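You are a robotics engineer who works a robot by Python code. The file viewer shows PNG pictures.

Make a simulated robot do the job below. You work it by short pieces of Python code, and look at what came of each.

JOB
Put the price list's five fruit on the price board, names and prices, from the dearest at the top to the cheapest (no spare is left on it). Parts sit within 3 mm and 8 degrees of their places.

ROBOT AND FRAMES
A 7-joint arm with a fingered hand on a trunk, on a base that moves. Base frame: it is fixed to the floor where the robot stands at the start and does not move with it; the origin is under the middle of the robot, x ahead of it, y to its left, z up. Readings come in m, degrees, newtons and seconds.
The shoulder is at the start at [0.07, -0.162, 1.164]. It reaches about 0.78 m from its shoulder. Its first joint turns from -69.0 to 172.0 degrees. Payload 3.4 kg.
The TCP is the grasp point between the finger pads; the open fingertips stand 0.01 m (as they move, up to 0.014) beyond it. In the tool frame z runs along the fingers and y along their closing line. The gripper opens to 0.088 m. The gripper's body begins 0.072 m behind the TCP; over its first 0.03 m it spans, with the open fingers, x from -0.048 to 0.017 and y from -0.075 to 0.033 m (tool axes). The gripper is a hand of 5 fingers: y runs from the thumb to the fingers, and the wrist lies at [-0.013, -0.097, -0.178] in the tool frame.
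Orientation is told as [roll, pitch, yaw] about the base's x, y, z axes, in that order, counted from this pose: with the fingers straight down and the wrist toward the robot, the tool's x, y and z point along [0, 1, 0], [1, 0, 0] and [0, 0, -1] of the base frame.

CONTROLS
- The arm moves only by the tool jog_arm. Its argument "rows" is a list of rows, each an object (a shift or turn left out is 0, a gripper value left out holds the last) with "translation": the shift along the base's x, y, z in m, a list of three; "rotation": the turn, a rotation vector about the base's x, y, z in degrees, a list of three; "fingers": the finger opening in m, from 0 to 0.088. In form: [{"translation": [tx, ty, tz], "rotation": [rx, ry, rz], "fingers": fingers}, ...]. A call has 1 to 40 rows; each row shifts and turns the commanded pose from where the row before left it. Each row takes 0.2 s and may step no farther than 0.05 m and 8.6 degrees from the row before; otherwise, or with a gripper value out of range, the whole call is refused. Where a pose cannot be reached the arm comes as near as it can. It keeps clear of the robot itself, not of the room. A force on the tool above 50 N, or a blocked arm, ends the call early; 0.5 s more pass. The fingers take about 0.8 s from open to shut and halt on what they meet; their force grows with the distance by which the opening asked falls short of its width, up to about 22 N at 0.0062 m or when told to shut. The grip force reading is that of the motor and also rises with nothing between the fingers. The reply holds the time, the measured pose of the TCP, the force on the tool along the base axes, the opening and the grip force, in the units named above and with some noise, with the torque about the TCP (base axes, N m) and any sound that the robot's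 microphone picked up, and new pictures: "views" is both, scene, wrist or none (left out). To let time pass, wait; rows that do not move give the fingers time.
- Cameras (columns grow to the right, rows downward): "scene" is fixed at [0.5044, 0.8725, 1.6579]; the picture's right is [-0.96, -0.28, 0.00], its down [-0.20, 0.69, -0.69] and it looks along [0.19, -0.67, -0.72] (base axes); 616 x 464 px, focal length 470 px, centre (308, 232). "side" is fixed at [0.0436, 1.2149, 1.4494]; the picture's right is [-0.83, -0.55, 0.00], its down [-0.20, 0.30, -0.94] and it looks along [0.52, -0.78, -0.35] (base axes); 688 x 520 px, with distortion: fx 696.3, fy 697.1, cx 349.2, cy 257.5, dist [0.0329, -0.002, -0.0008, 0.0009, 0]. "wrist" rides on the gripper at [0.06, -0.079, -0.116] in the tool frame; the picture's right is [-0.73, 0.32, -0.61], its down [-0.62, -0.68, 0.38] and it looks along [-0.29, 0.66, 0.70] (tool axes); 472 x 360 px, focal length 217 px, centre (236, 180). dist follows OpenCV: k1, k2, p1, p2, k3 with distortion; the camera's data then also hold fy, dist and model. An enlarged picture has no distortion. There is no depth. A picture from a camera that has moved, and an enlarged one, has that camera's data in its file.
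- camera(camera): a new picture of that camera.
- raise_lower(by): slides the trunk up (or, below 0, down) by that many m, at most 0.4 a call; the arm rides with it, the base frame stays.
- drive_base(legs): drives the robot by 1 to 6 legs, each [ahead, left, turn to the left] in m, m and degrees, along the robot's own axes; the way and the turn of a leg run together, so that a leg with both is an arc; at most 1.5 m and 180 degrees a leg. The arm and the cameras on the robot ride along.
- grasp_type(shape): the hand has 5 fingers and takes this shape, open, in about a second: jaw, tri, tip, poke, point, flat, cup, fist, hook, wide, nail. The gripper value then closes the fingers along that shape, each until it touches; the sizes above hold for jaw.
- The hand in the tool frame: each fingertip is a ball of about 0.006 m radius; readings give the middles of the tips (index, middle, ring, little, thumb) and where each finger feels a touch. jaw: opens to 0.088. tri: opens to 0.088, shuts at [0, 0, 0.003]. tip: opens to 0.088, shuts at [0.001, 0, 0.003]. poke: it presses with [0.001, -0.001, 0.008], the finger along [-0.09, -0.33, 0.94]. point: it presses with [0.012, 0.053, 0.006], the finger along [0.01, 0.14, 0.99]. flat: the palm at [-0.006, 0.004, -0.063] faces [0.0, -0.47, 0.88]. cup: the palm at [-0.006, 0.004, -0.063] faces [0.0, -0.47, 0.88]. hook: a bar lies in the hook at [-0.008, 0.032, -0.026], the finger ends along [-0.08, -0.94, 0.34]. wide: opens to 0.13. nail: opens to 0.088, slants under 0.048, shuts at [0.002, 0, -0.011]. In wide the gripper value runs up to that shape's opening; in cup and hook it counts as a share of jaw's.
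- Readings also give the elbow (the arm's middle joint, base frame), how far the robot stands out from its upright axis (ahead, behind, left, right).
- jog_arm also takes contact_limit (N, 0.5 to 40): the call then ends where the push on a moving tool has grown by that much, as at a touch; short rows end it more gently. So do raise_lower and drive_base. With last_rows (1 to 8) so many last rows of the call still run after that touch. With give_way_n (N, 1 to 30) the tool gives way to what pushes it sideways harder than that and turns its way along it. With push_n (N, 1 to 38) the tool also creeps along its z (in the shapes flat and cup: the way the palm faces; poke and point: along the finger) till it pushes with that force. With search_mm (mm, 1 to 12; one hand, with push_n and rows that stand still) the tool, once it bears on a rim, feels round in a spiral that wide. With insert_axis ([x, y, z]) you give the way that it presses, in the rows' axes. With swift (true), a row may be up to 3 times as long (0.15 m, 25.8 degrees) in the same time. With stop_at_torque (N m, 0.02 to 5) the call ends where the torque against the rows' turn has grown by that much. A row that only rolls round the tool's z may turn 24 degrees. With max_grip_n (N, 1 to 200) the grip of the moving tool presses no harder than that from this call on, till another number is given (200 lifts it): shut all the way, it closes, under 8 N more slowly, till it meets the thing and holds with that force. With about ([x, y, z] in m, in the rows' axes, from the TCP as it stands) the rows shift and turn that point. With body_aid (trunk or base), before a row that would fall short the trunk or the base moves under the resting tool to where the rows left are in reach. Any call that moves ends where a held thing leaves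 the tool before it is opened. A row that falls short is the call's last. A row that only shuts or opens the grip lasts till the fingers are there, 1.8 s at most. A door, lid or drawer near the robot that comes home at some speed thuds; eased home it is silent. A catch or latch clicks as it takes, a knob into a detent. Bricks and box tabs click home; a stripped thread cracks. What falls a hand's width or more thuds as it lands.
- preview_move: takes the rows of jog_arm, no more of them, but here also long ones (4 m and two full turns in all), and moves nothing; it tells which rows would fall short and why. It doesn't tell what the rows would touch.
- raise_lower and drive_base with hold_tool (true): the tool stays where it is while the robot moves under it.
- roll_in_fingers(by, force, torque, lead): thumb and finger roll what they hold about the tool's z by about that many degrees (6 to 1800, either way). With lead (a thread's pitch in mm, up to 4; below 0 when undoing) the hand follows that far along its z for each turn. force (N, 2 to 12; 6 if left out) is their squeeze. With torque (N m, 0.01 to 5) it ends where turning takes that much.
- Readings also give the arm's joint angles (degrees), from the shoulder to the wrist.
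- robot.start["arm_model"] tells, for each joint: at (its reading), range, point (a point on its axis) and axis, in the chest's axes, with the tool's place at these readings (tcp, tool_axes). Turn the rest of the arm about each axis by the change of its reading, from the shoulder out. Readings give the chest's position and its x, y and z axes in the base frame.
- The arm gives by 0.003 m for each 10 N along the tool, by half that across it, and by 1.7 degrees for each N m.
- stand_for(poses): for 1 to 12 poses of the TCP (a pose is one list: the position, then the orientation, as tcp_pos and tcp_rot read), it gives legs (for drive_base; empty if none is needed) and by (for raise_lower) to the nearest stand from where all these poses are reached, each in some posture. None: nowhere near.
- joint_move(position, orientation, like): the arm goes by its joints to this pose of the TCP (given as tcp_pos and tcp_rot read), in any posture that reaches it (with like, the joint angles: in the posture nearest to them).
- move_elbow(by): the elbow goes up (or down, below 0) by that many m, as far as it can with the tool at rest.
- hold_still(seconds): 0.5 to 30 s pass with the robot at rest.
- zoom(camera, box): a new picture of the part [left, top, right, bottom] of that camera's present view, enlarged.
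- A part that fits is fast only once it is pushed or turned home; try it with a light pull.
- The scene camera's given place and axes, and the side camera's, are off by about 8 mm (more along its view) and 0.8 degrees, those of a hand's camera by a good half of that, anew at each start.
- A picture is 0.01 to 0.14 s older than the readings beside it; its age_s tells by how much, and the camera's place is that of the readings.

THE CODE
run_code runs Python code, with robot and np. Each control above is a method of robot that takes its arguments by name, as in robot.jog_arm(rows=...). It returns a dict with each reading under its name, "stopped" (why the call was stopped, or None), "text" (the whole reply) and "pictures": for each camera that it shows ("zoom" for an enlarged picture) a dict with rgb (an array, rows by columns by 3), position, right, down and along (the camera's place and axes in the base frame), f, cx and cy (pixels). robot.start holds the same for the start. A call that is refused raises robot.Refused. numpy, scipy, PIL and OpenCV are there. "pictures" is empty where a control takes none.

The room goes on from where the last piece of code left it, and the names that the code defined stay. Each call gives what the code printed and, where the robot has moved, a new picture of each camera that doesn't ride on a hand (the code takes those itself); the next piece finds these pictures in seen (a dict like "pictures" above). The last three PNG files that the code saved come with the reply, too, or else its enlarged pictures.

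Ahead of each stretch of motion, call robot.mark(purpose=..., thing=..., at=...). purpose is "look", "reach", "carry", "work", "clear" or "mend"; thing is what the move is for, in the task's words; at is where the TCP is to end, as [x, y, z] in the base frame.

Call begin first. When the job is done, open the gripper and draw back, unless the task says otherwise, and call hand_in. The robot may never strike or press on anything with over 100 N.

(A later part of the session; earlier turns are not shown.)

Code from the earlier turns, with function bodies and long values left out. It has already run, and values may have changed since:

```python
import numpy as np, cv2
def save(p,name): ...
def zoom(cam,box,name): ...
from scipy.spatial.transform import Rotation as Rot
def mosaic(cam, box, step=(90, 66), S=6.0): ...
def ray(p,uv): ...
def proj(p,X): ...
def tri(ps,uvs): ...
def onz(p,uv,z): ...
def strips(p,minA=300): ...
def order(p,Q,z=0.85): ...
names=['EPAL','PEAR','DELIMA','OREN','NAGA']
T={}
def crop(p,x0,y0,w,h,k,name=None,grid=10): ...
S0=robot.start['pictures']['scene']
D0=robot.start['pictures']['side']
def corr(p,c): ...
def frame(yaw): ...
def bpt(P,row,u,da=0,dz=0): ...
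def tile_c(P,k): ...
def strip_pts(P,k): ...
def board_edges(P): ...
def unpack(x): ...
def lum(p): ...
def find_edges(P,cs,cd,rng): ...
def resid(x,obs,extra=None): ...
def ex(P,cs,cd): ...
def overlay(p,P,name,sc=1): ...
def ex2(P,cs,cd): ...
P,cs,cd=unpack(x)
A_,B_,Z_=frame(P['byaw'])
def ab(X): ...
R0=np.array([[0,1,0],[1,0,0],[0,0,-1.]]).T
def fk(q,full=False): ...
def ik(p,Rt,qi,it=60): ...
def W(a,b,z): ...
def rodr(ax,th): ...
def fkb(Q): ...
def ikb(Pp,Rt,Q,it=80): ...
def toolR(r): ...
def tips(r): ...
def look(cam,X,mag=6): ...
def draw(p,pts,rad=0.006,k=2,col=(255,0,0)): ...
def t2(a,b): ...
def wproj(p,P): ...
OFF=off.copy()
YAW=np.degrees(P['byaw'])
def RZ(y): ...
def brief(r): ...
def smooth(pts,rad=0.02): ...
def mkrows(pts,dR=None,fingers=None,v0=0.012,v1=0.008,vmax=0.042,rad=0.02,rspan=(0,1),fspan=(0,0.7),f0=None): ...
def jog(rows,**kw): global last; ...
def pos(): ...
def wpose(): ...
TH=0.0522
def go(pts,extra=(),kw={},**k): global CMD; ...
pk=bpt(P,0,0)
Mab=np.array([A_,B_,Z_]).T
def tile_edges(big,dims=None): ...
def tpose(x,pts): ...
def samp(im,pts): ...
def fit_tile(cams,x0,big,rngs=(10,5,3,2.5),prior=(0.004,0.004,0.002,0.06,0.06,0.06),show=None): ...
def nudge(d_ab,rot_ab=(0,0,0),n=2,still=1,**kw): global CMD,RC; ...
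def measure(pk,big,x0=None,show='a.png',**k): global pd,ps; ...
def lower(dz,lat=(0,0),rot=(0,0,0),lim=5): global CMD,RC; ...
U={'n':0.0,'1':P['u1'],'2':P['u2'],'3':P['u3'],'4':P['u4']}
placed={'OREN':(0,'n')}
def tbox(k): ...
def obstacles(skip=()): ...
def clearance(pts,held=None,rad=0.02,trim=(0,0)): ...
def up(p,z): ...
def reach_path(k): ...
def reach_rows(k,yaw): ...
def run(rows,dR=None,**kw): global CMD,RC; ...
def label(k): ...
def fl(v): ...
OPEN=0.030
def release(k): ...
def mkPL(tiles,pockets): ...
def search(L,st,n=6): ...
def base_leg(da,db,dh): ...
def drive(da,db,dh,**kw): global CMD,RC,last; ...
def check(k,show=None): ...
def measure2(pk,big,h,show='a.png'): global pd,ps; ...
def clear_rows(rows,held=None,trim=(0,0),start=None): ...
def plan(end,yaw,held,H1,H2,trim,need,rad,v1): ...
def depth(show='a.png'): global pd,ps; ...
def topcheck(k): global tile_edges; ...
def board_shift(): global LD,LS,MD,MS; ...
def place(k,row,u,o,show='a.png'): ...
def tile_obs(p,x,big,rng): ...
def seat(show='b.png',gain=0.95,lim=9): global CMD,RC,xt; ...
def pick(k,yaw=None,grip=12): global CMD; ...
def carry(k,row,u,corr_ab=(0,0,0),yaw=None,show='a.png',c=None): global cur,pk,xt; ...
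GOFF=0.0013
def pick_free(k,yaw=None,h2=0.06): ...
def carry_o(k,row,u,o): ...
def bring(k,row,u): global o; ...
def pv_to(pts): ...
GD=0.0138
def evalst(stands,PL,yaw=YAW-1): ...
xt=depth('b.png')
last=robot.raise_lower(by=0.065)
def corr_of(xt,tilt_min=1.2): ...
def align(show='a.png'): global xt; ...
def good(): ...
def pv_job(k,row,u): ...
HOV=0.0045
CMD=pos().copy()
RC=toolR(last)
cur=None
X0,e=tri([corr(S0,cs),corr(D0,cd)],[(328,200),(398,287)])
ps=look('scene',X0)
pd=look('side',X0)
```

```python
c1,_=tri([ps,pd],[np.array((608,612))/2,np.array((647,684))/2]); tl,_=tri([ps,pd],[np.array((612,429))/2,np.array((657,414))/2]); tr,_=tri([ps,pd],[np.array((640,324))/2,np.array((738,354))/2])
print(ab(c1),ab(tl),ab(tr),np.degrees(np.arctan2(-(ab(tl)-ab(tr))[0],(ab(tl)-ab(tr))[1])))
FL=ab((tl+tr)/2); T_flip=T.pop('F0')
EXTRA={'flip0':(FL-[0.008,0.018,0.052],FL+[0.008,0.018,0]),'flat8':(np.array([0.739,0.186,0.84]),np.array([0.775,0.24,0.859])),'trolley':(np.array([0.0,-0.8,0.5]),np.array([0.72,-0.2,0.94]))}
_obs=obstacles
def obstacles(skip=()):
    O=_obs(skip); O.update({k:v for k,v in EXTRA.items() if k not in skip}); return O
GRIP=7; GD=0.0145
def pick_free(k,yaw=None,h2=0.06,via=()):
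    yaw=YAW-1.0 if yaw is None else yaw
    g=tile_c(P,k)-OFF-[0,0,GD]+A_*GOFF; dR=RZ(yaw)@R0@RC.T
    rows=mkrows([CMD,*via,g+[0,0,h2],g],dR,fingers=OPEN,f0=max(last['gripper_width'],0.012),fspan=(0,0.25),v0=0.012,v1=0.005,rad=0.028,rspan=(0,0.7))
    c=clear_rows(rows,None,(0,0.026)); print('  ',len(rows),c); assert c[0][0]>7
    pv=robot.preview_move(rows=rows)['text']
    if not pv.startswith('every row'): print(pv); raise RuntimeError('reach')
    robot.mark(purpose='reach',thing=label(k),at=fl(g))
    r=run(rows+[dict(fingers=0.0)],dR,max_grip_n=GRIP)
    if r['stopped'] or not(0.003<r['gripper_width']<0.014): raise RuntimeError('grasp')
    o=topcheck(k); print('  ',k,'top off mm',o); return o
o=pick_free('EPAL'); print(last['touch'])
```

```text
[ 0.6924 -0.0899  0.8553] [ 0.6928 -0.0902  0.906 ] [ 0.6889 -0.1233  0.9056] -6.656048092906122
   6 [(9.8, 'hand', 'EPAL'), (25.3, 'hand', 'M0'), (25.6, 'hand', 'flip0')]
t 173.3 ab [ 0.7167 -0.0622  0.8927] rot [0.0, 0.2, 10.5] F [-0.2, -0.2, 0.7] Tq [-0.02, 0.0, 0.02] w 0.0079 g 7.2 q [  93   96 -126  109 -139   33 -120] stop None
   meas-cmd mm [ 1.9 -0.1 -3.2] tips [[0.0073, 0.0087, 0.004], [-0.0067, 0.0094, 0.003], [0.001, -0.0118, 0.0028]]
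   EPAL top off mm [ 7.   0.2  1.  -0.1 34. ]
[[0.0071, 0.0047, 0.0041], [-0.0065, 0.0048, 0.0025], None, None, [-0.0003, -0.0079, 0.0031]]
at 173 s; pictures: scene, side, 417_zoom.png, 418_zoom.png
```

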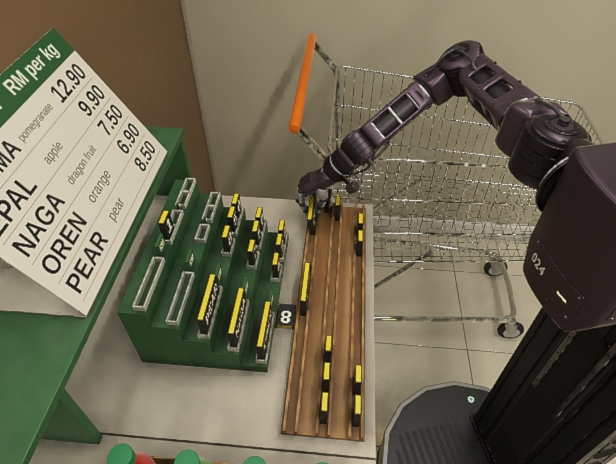

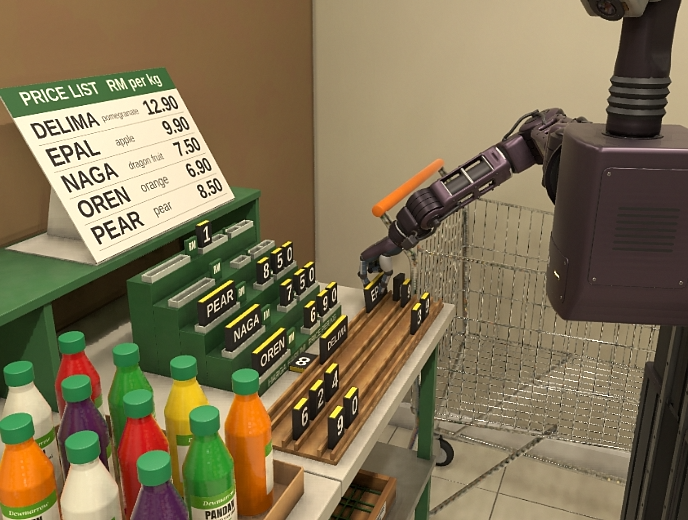

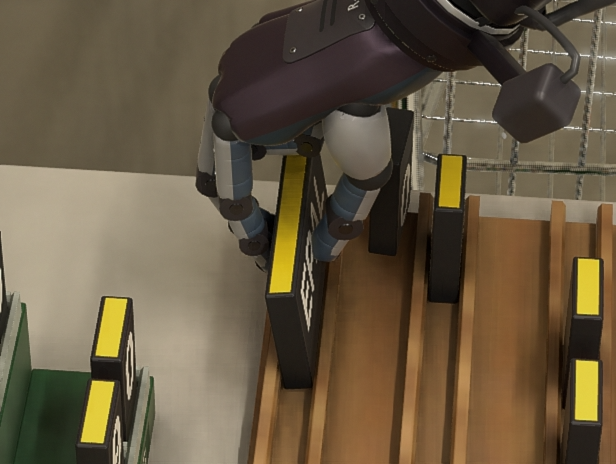

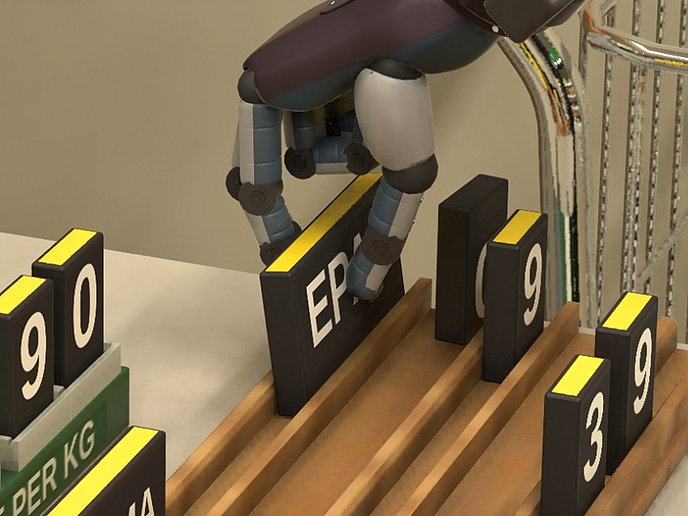

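```python
robot.mark(purpose='mend',thing='EPAL name tile',at=fl(CMD-A_*0.0047))
nudge([-0.0047,0,0],n=2,still=1); o=topcheck('EPAL'); print(o,last['fingertips'])
```

```text
t 174.2 ab [ 0.713  -0.0625  0.8946] rot [-0.1, 0.1, 10.5] F [0.8, -0.3, -0.4] Tq [0.02, -0.07, 0.0] w 0.0082 g 7.4 q [  93   97 -126  110 -140   34 -120] stop None
   meas-cmd mm [ 2.9873 -0.3589 -1.2519]
[-1.1  0.2  2.   0.  49. ] [[0.0073, 0.009, 0.0034], [-0.0066, 0.0082, 0.0028], [-0.0216, -0.0061, -0.0547], [-0.0311, -0.0064, -0.0579], [0.001, -0.0118, 0.0028]]
at 174 s; pictures: scene, side, 421_zoom.png, 422_zoom.png
```

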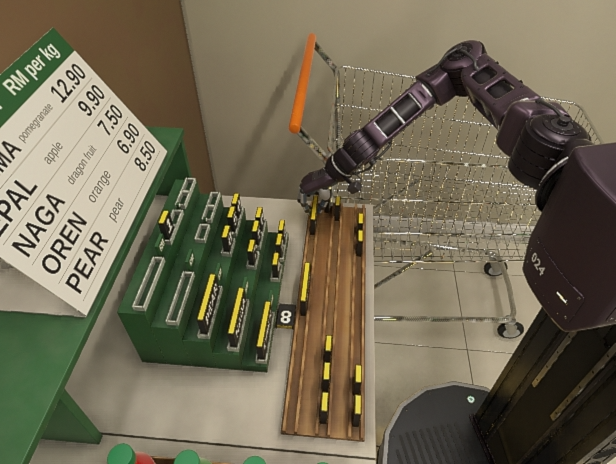

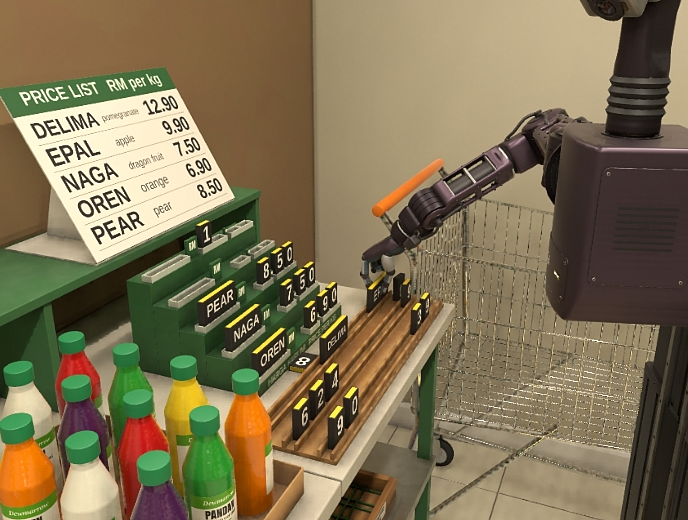

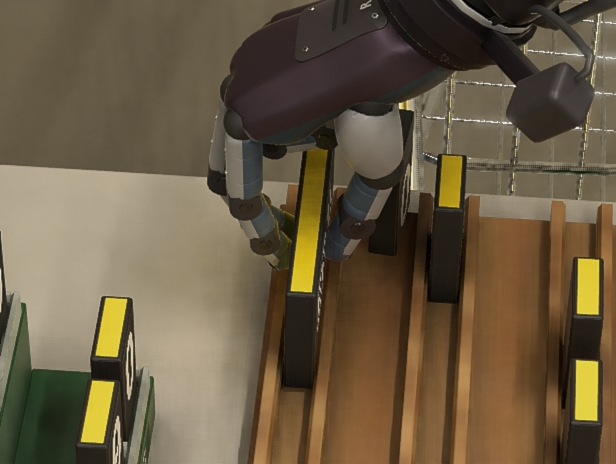

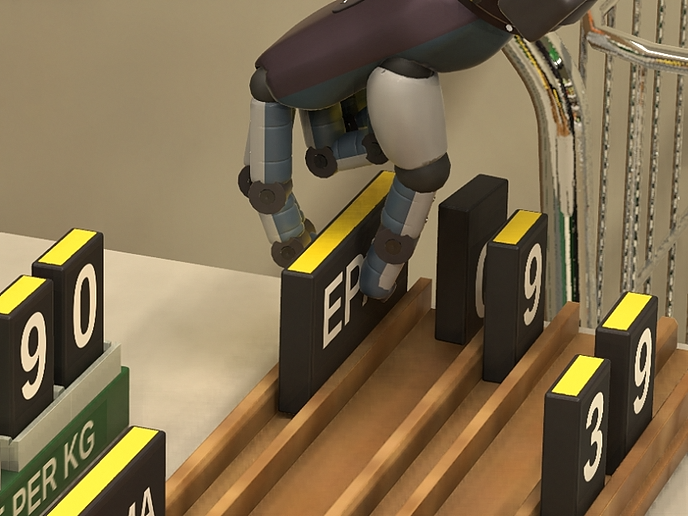

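```python
CMD=CMD+W(0.0025,0,-0.0013)
def dlt(X):
    a,b,z=ab(X); return W(0.0013-0.005*b+(0.0007 if b<-0.04 else 0),0.005*(a-0.7),0)
HOV=0.005
def carry_o(k,row,u,o):
    if abs(o[0])>3: raise RuntimeError('leans in the grip')
    e=ab(pos()-CMD); d=ab(dlt(CMD)-dlt(bpt(P,row,U[u])))
    carry(k,row,u,corr_ab=(0.6*e[0]-0.0002*np.clip(o[0],-2,2)+d[0],0.5*e[1]-o[1]/1000+d[1],0.6*e[2]-o[2]/1000))
carry_o('EPAL',3,'n',o)
```

```text
plan h 0.040 0.075 rows 17 [(9.7, 'tile', 'RM3'), (14.0, 'tile', 'flip0'), (14.7, 'tile', 'M3')]
t 178.9 ab [0.924  0.277  1.0311] rot [-0.1, 0.2, 10.5] F [0.5, -0.6, -1.2] Tq [-0.02, 0.01, 0.05] w 0.0081 g 7.3 q [  95   31 -104   68 -115   61 -116] stop None
   meas-cmd mm [-1.4 -0.4 -0.2] tips [[0.0073, 0.009, 0.0034], [-0.0066, 0.0082, 0.0028], [0.001, -0.0118, 0.0028]]
   tile-pocket mm [-4.26 -2.14  5.77] rot [ 0.32  3.97 -0.1 ] sd [0.12 0.12 0.07] [0.08 0.15 0.08] n 84
at 179 s; pictures: scene, side, a.png
```

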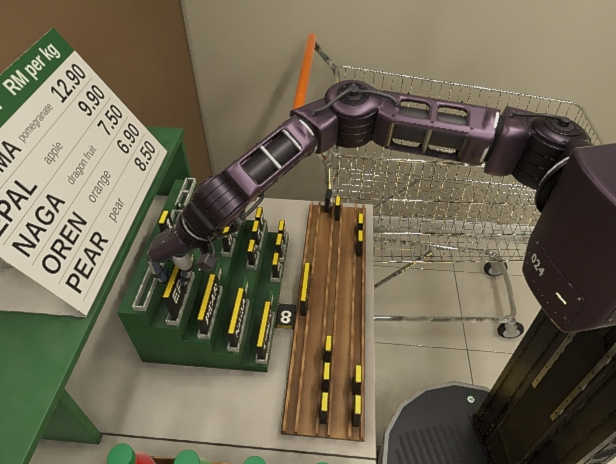

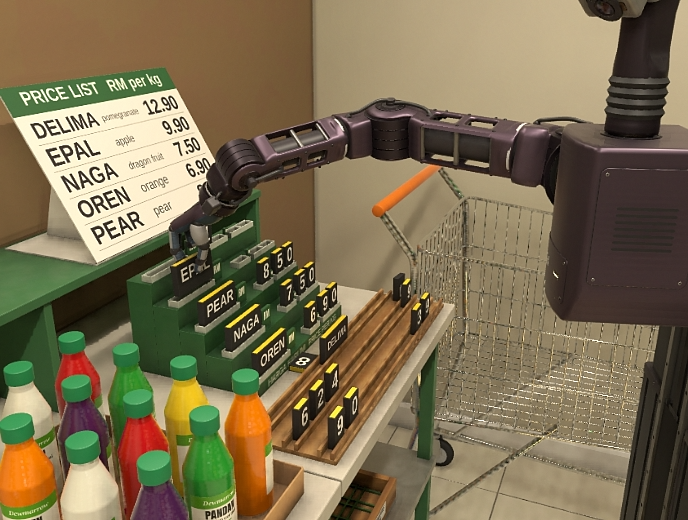

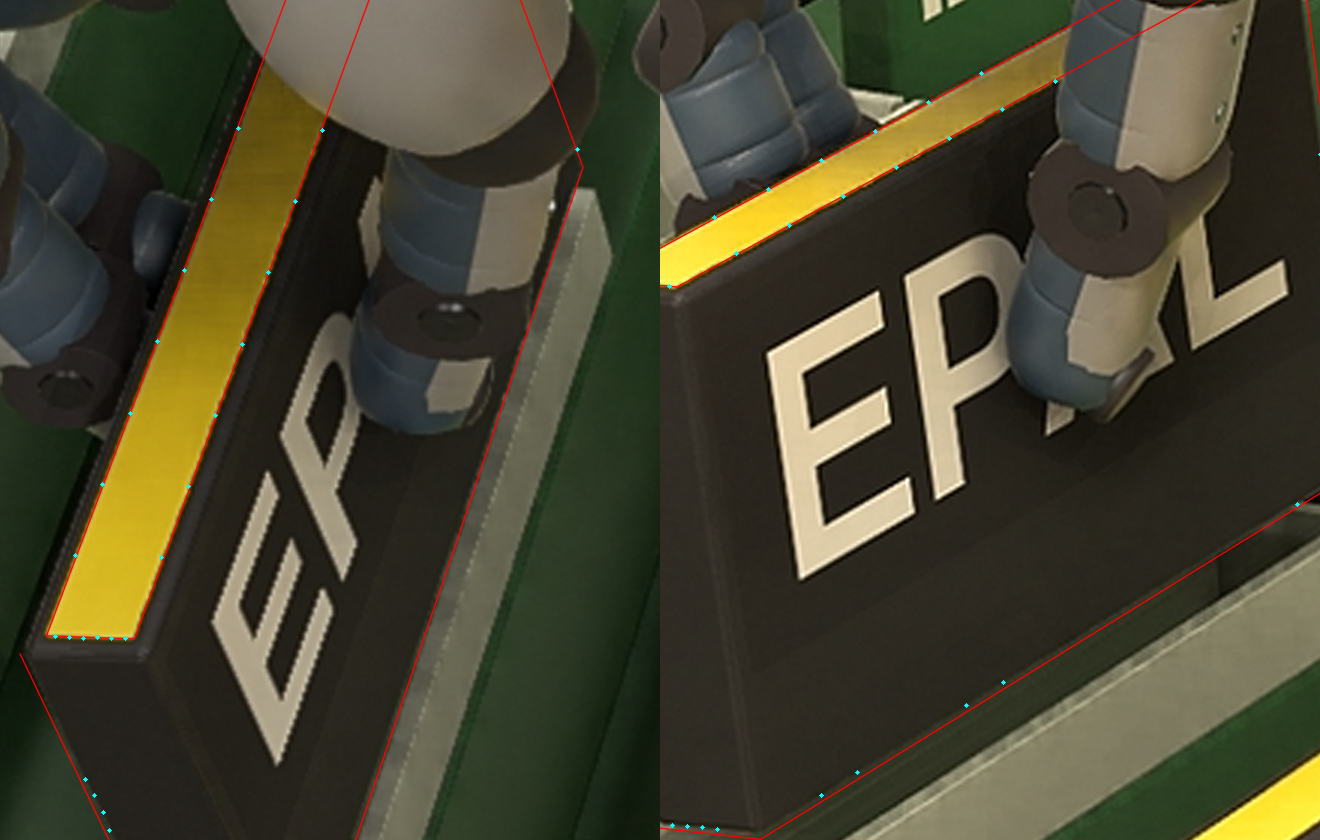

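```python
GD=0.0175
align()
if good(): print(seat(show='b.png'))
GD=0.0145
```

```text
align [ 1.4294  2.037  -1.0496] [ 0.   -3.97  0.1 ]
t 179.8 ab [0.925  0.2785 1.0295] rot [0.2, -3.9, 10.4] F [-0.9, -1.0, -0.1] Tq [0.0, -0.02, 0.02] w 0.0069 g 7.2 q [  96   32 -107   72 -120   59 -110] stop None
   meas-cmd mm [-1.8633 -0.9669 -0.713 ]
   tile-pocket mm [ 0.05 -0.03  3.9 ] rot [-0.64  0.68 -1.53] sd [0.13 0.12 0.07] [0.08 0.16 0.08] n 84
at 180 s; pictures: scene, side, a.png
```

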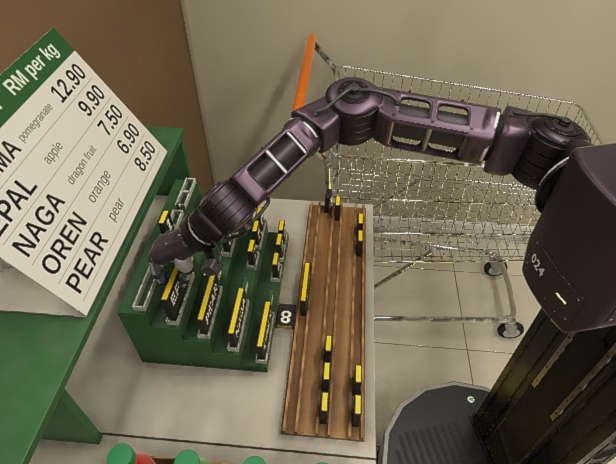

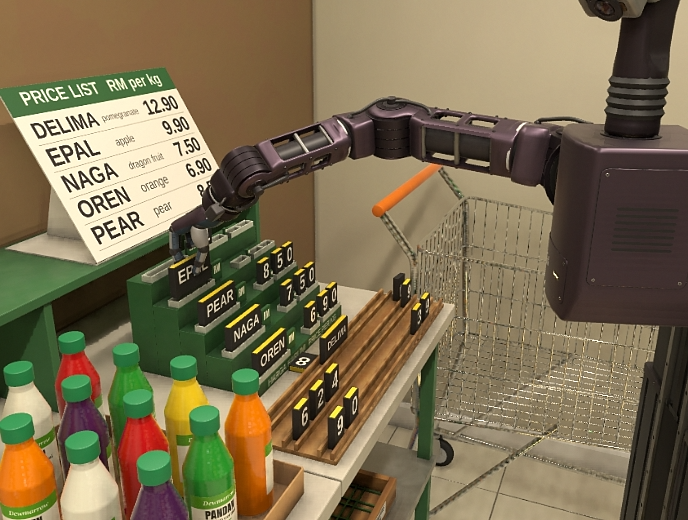

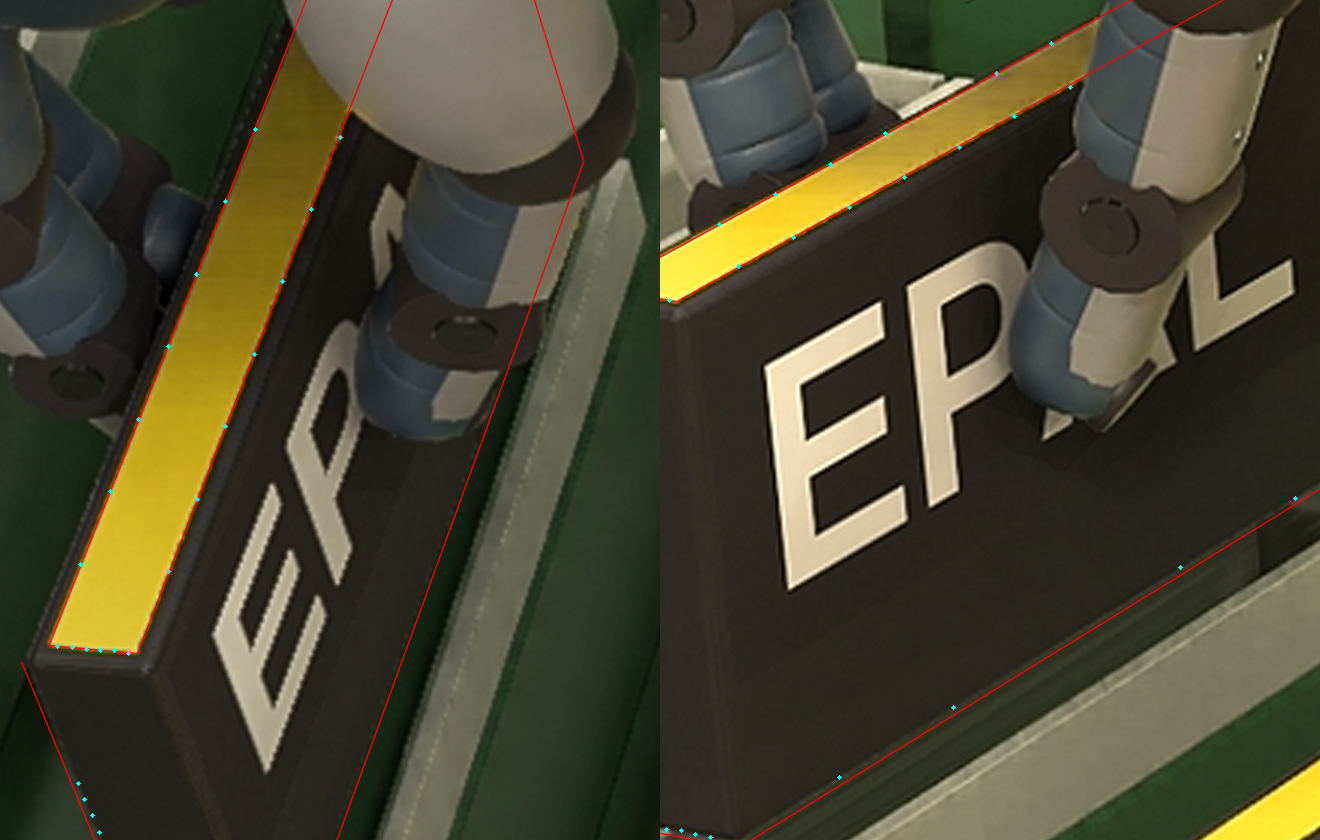

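```python
assert seat(show='b.png')
def pick(k,yaw=None):
    global CMD
    yaw=YAW-1.0 if yaw is None else yaw
    prev=cur[0] if cur else None
    ft=np.array(last['fingertips']); cy=((ft[0,1]+ft[1,1])/2+ft[4,1])/2
    g=tile_c(P,k)-OFF-[0,0,GD]+A_*0.0018-dlt(tile_c(P,k)); back=A_*np.clip(cy,-0.003,0.0005)+[0,0,0.003]; C0=CMD.copy()
    if prev: placed[prev]=(cur[1],cur[2]); CMD=CMD+back
    try: rows,dR=plan(g,yaw,None,np.arange(0.046,0.08,0.008),np.arange(0.058,0.2,0.01),(0.024,0.026),8,[0.022,0.028],0.005)
    finally: CMD=C0
    if prev:
        rows=[dict(translation=fl(back),fingers=0.020)]+rows; z=0
        for q in rows[1:]:
            z+=q['translation'][2]
            if z>0.028: q['fingers']=OPEN; break
        else: rows[4]['fingers']=OPEN
    pv=robot.preview_move(rows=rows)['text']
    if not pv.startswith('every row'): print(pv); raise RuntimeError('reach')
    if prev:
        robot.mark(purpose='clear',thing=label(prev),at=fl(CMD)); jog([dict(fingers=0.0165)])
    robot.mark(purpose='reach',thing=label(k),at=fl(g))
    r=run(rows+[dict(fingers=0.0)],dR,max_grip_n=GRIP)
    if r['stopped'] or not(0.003<r['gripper_width']<0.014): raise RuntimeError('grasp')
    if prev: print('  ',prev,'top off mm',topcheck(prev))
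    o=topcheck(k); print('  ',k,'top off mm',o); return o
o=pick('F8')
```

```text
seat [-0.62 -0.2   0.  ] [0.   0.   1.53]
t 181.3 ab [0.9254 0.278  1.0161] rot [-0.2, -3.8, 11.8] F [-0.4, 0.0, 0.2] Tq [0.0, -0.01, -0.02] w 0.0068 g 7.1 q [  95   32 -108   72 -121   57 -110] stop None
   meas-cmd mm [-0.9 -1.3  1. ] tips [[0.0068, 0.0085, 0.0036], [-0.0066, 0.0082, 0.0028], [0.001, -0.0118, 0.0028]]
   seated? mm [ -0.32   0.37 -10.62] rot [-0.56  0.84  0.04] n 68
   plan h 0.046 0.058 rows 14 [(8.1, 'hand', 'F8'), (8.7, 'hand', 'EPAL'), (14.9, 'hand', 'rim4')]
t 182.6 ab [0.9251 0.2783 1.016 ] rot [-0.2, -3.8, 11.8] F [0.1, -0.1, 0.1] Tq [-0.01, -0.01, 0.0] w 0.0158 g 0.1 q [  95   32 -108   72 -121   57 -110] stop None
t 187.7 ab [0.6053 0.3559 0.8959] rot [-0.3, 0.0, 10.6] F [0.3, 0.8, 0.4] Tq [-0.01, -0.01, 0.01] w 0.0057 g 6.7 q [ 102    3 -139  127 -134   78  -24] stop None
   meas-cmd mm [-0.4 -1.   0. ] tips [[0.0078, 0.0092, 0.0042], [-0.0072, 0.0089, 0.0042], [0.0, -0.0112, 0.0028]]
   EPAL top off mm [-0.4  0.5 -0.1 -0.  60. ]
   F8 top off mm [-1.  -0.2  0.2 -0.2 53. ]
at 188 s; pictures: scene, side, b.png
```

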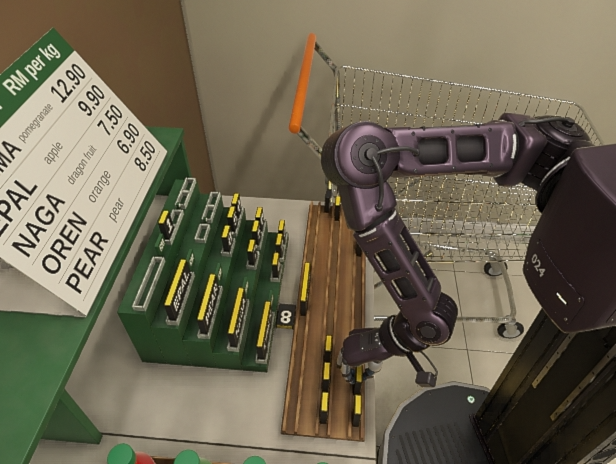

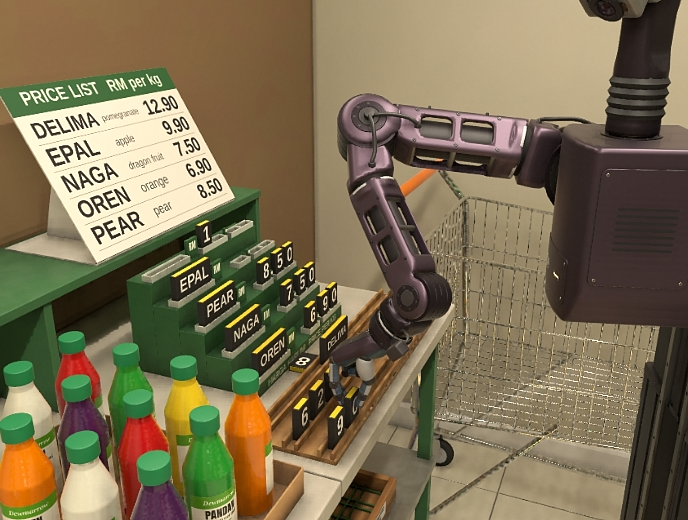

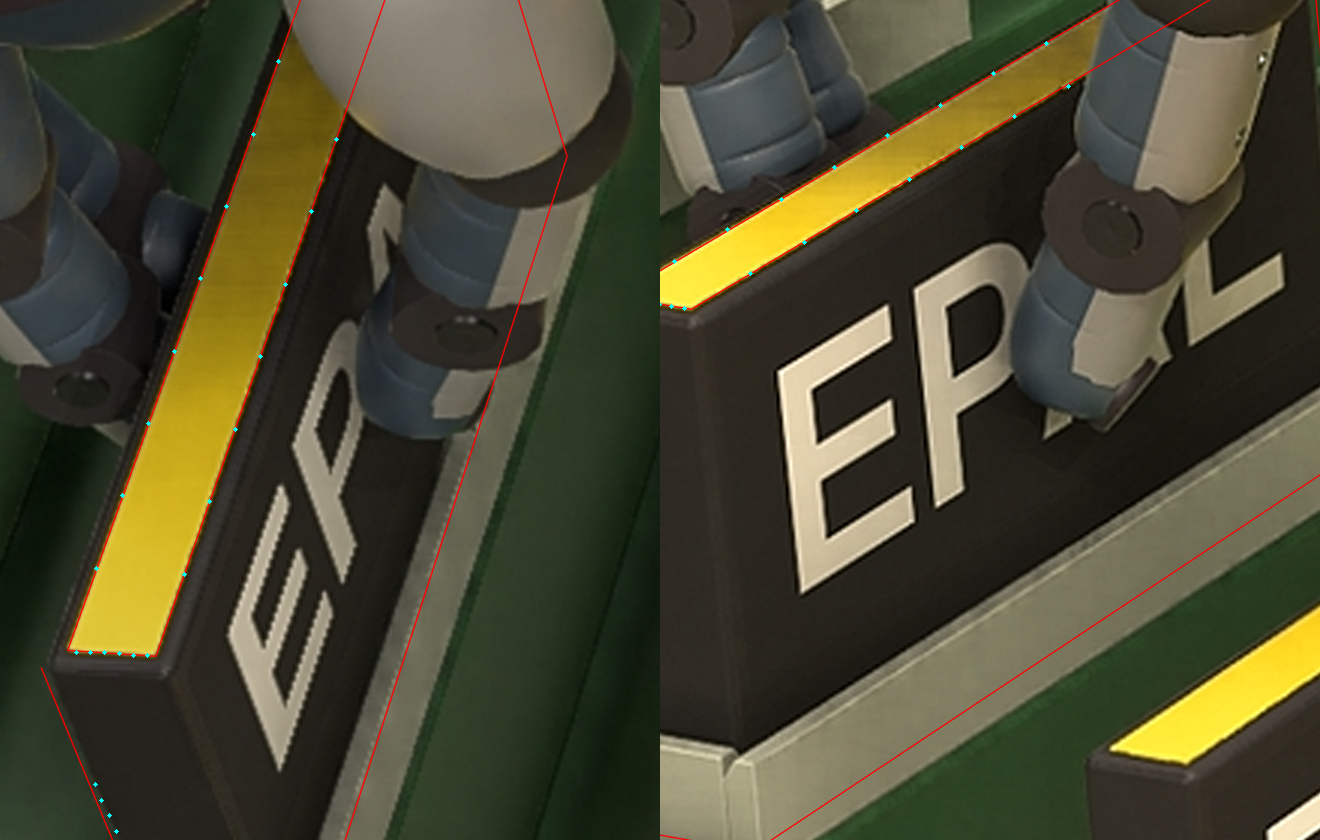

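```python
H1MIN=0.07
def carry(k,row,u,corr_ab=(0,0,0),yaw=None,show='a.png',c=None):
    global pk,cur,xt
    cur=(k,row,u); pk=bpt(P,row,U[u])
    if c is None: lo,hi=tbox(k); c=Mab@np.r_[(lo[:2]+hi[:2])/2,lo[2]]
    end=CMD+(pk+[0,0,HOV]-c)+Mab@np.array(corr_ab,float)
    if yaw is None: yaw=Rot.from_matrix(RC@R0.T).as_euler('xyz',degrees=True)[2]
    rows,dR=plan(end,yaw,k,np.arange(H1MIN,0.2,0.01),np.arange(0.035,0.08,0.01),(0.012,0.02),9,[0.028,0.02],0.003)
    pv=robot.preview_move(rows=rows)['text']
    if not pv.startswith('every row'): print(pv); raise RuntimeError('reach')
    robot.mark(purpose='carry',thing=label(k),at=fl(end-[0,0,0.015]))
    r=run(rows+[dict(translation=[0,0,0])],dR)
    if r['stopped']: raise RuntimeError('stopped')
    xt=measure2(pk,k in names,HOV,show); return xt
carry_o('F8',3,'4',o)
```

```text
plan h 0.070 0.035 rows 17 [(15.3, 'tile', 'F3'), (15.3, 'tile', 'F7'), (16.9, 'hand', 'M8')]
t 191.5 ab [0.923  0.0226 1.0331] rot [-0.3, 0.0, 10.6] F [-0.1, -0.3, 0.4] Tq [0.02, -0.01, -0.03] w 0.0059 g 6.9 q [ 108   59 -123   70  -96   44 -145] stop None
   meas-cmd mm [-1.   0.2 -0.8] tips [[0.0078, 0.0092, 0.0042], [-0.0072, 0.0089, 0.0042], [0.0, -0.0112, 0.0028]]
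   tile-pocket mm [-1.2   1.03  3.68] rot [-0.09  1.53 -0.66] sd [0.11 0.16 0.08] [0.17 0.13 0.2 ] n 89
at 191 s; pictures: scene, side, a.png
```

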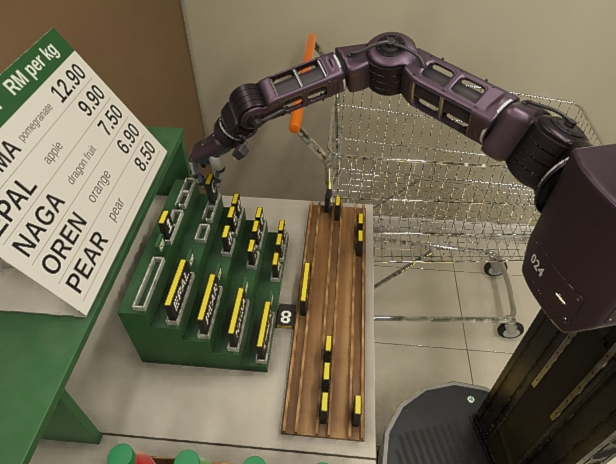

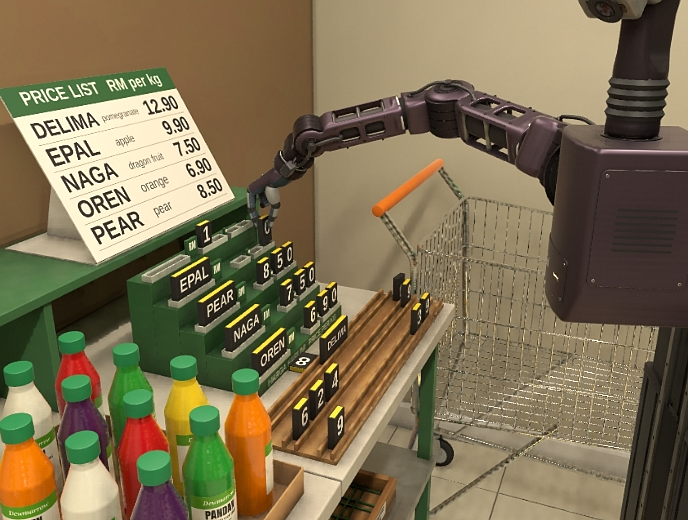

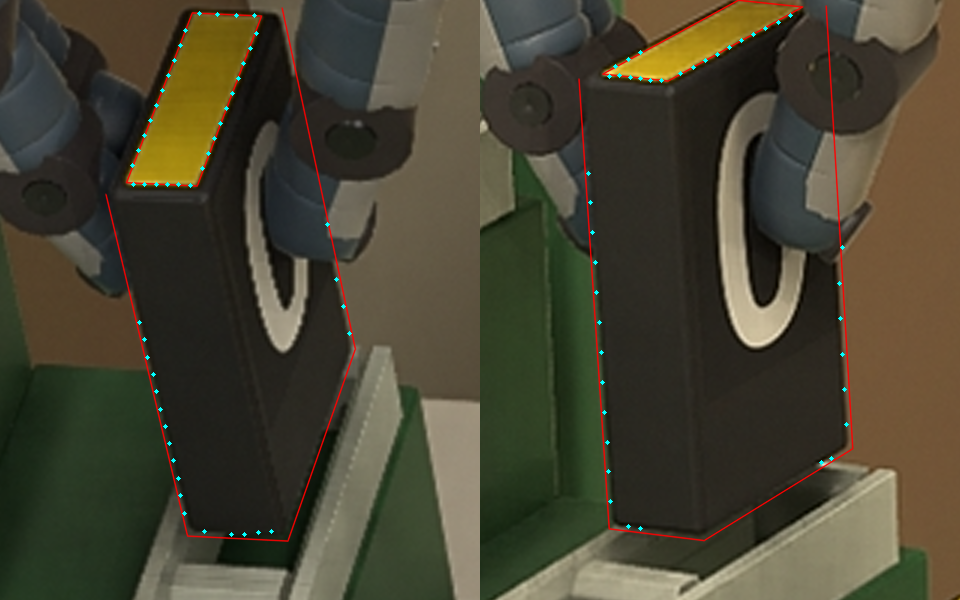

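```python
assert seat(show=None)
bring('F1',3,'3')
```

```text
seat [ 0.9  -0.95  0.  ] [0. 0. 0.]
t 193.3 ab [0.9222 0.0209 1.0177] rot [-0.3, 0.0, 10.6] F [-0.4, 0.0, -0.3] Tq [0.0, -0.04, -0.01] w 0.0048 g 6.6 q [ 106   59 -123   70  -97   42 -145] stop None
   meas-cmd mm [-2.6 -0.6 -1.3] tips [[0.0078, 0.0092, 0.0042], [-0.0074, 0.0087, 0.0035], [0.0, -0.0112, 0.0028]]
   seated? mm [  0.02  -0.13 -11.02] rot [-0.38  0.43 -0.79] n 73
   plan h 0.046 0.058 rows 14 [(9.4, 'hand', 'F1'), (11.5, 'hand', 'F8'), (17.8, 'hand', 'rim4')]
t 194.6 ab [0.9222 0.0209 1.0179] rot [-0.3, 0.0, 10.6] F [-0.3, -0.2, -0.4] Tq [0.0, 0.0, 0.01] w 0.0145 g 0.0 q [ 106   59 -123   70  -97   42 -145] stop None
t 200.0 ab [ 0.6033 -0.0263  0.8955] rot [-0.2, -0.1, 10.6] F [-1.6, 0.9, 0.6] Tq [-0.01, 0.0, 0.01] w 0.0104 g 6.5 q [ 112  122 -140  133 -150   49 -130] stop None
   meas-cmd mm [-0.5  1.8 -0.4] tips [[0.0071, 0.0108, 0.0027], [-0.007, 0.0099, 0.0025], [0.0003, -0.01, 0.0016]]
   F8 top off mm [-0.2 -0.3 -0.2 -0.8 47. ]
   F1 top off mm [ 1.2 -0.3  0.4 -0.2 53. ]
   plan h 0.070 0.075 rows 16 [(7.2, 'tile', 'F8'), (18.9, 'hand', 'F8'), (19.0, 'tile', 'F2')]
t 204.5 ab [0.9229 0.0649 1.0328] rot [-0.2, -0.1, 10.6] F [-0.3, -0.3, 0.3] Tq [-0.02, -0.03, 0.02] w 0.0101 g 7.2 q [ 104   56 -117   74 -103   48 -137] stop None
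   meas-cmd mm [-0.8 -0.9 -0.6] tips [[0.0065, 0.0106, 0.0036], [-0.007, 0.0099, 0.0025], [0.0003, -0.01, 0.0016]]
   tile-pocket mm [-0.43  0.48  3.85] rot [ 0.2   1.6  -1.33] sd [0.12 0.18 0.07] [0.15 0.14 0.19] n 92
at 204 s; pictures: scene, side, a.png
```

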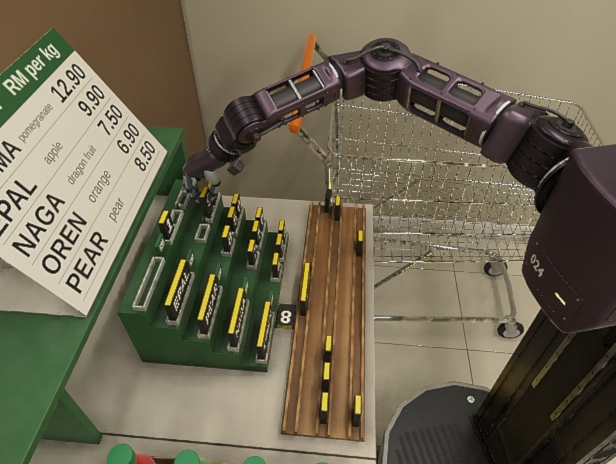

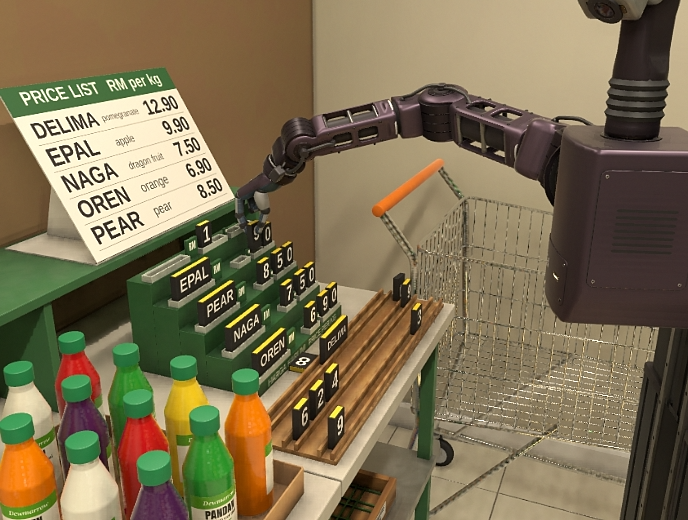

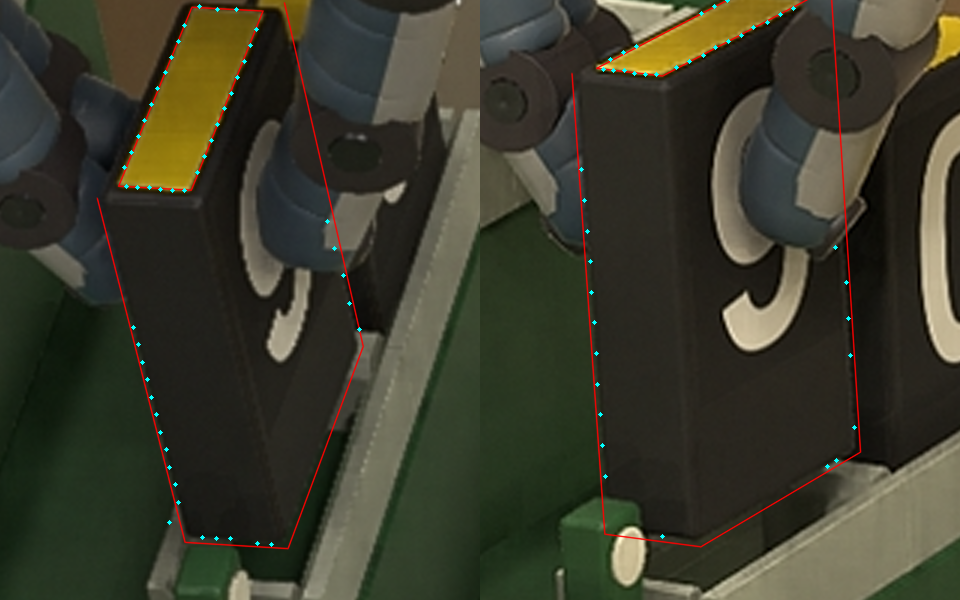

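```python
assert seat(show=None)
bring('F9',3,'2')
```

```text
seat [ 0.21 -0.68 -0.  ] [0.   0.   1.33]
t 206.0 ab [0.9206 0.0642 1.0178] rot [-0.2, 0.0, 11.4] F [1.4, -0.3, 2.1] Tq [-0.01, -0.02, 0.02] w 0.0102 g 7.1 q [ 102   57 -117   74 -104   46 -138] stop None
   meas-cmd mm [-3.2 -0.9 -0.6] tips [[0.0065, 0.0106, 0.0036], [-0.007, 0.0099, 0.0025], [0.0003, -0.01, 0.0016]]
   seated? mm [ -0.5   -0.39 -11.13] rot [-0.17 -0.06 -0.15] n 78
   plan h 0.046 0.058 rows 17 [(8.5, 'hand', 'F9'), (12.2, 'hand', 'F1'), (15.5, 'hand', 'M9')]
t 207.1 ab [0.9218 0.0646 1.016 ] rot [-0.2, 0.1, 11.4] F [-0.3, 0.1, 0.2] Tq [0.01, 0.0, 0.05] w 0.0174 g 0.1 q [ 102   57 -117   74 -104   46 -137] stop None
t 212.8 ab [0.6032 0.4116 0.8928] rot [-0.2, 0.1, 10.4] F [0.7, 0.7, 0.5] Tq [0.01, -0.01, -0.02] w 0.0108 g 6.9 q [  97   -2 -132  116 -128   80  -32] stop None
   meas-cmd mm [-2.8 -0.3 -3.1] tips [[0.0069, 0.008, 0.0033], [-0.0082, 0.0084, 0.0031], [-0.0004, -0.0141, 0.0013]]
   F1 top off mm [-0.4 -0.1  0.  -0.  60. ]
   F9 top off mm [-6.9 -0.1  0.7 -0.2 33. ]
Traceback (most recent call last):
  File "code76", line 3, in <module>
    bring('F9',3,'2')
    ~~~~~^^^^^^^^^^^^
  File "code55", line 21, in bring
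    o=pick(k); carry_o(k,row,u,o)
               ~~~~~~~^^^^^^^^^^^
  File "code71", line 7, in carry_o
    if abs(o[0])>3: raise RuntimeError('leans in the grip')
                    ^^^^^^^^^^^^^^^^^^^^^^^^^^^^^^^^^^^^^^^
RuntimeError: leans in the grip
at 213 s; pictures: scene, side, 471_zoom.png, 472_zoom.png, 473_zoom.png
```

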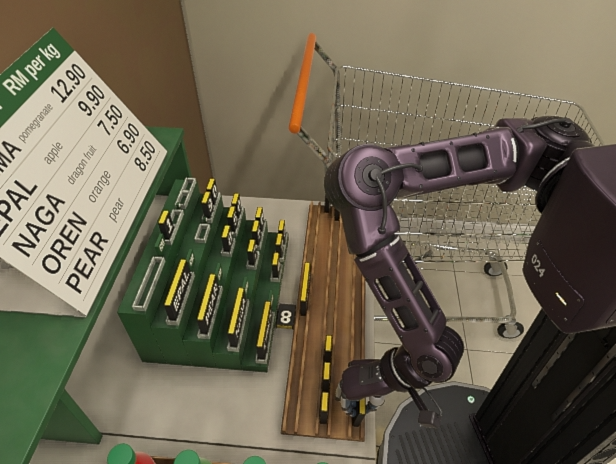

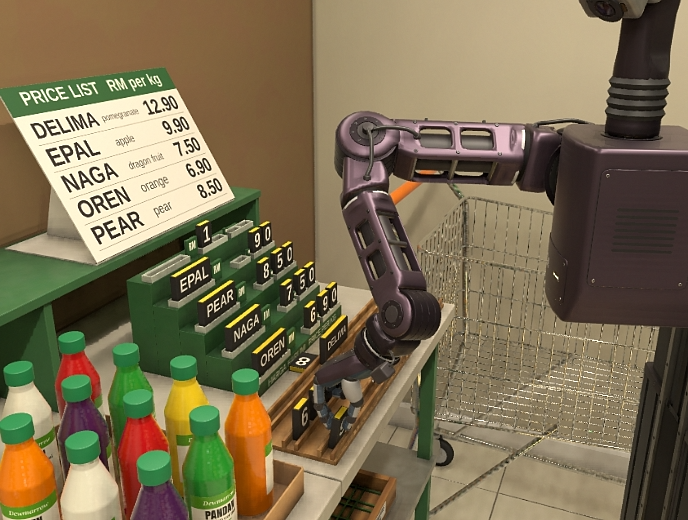

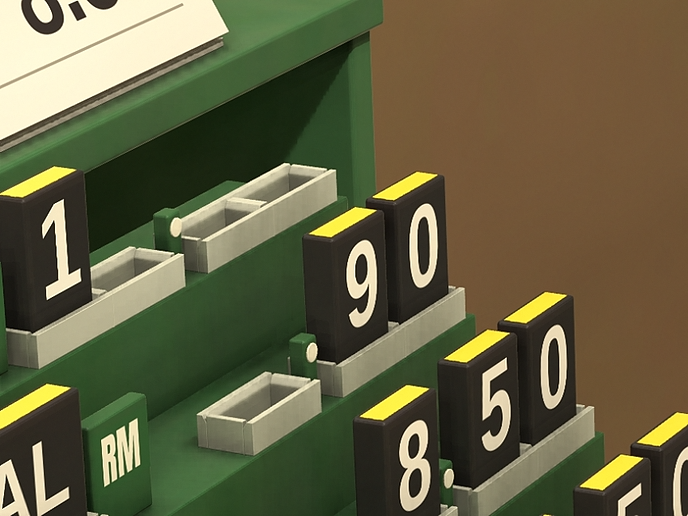

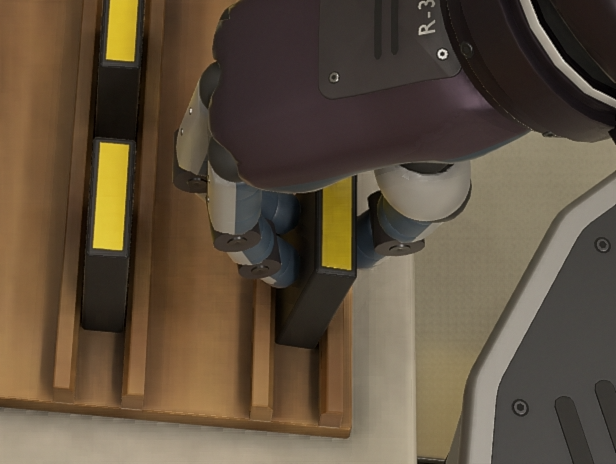

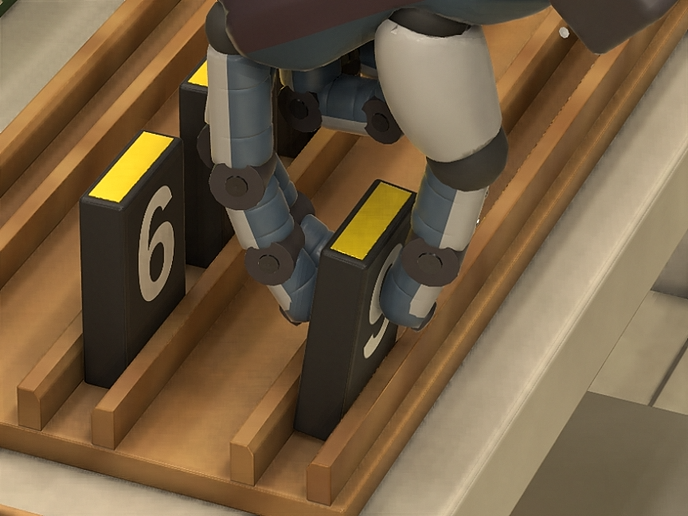

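```python
CMD=CMD+W(-0.0013,0,-0.0008)
robot.mark(purpose='mend',thing='digit tile 9',at=fl(CMD+A_*0.0047))
nudge([0.0047,0,0],n=2,still=1); o=topcheck('F9'); print(o,last['fingertips'])
carry_o('F9',3,'2',o)
```

```text
t 214.3 ab [0.6077 0.4099 0.8943] rot [-0.2, 0.1, 10.4] F [-1.5, -0.2, 0.2] Tq [0.01, 0.05, 0.0] w 0.0092 g 7.2 q [  98   -1 -132  116 -128   79  -33] stop None
   meas-cmd mm [-1.6813 -1.9073 -0.7519]
[ 1.1 -1.1  0.9 -0.  51. ] [[0.0071, 0.0068, 0.0028], [-0.0074, 0.007, 0.0026], [-0.0214, -0.0048, -0.0546], [-0.0311, -0.0059, -0.0591], [0.0006, -0.0127, 0.0023]]
   plan h 0.070 0.035 rows 17 [(13.8, 'hand', 'M9'), (15.1, 'tile', 'dot3'), (17.0, 'hand', 'F6')]
t 219.0 ab [0.9255 0.1208 1.0306] rot [-0.2, 0.1, 10.4] F [0.0, -0.1, -1.1] Tq [0.01, -0.01, 0.03] w 0.0094 g 7.4 q [ 105   50 -120   75 -105   49 -128] stop None
   meas-cmd mm [-1.2 -0.  -1.3] tips [[0.0083, 0.0077, 0.0031], [-0.0077, 0.0071, 0.003], [-0.0014, -0.0127, 0.0023]]
   tile-pocket mm [ 0.41 -1.59  5.04] rot [-1.91 -1.63 -0.63] sd [0.1  0.15 0.06] [0.14 0.11 0.2 ] n 96
at 219 s; pictures: scene, side, a.png
```

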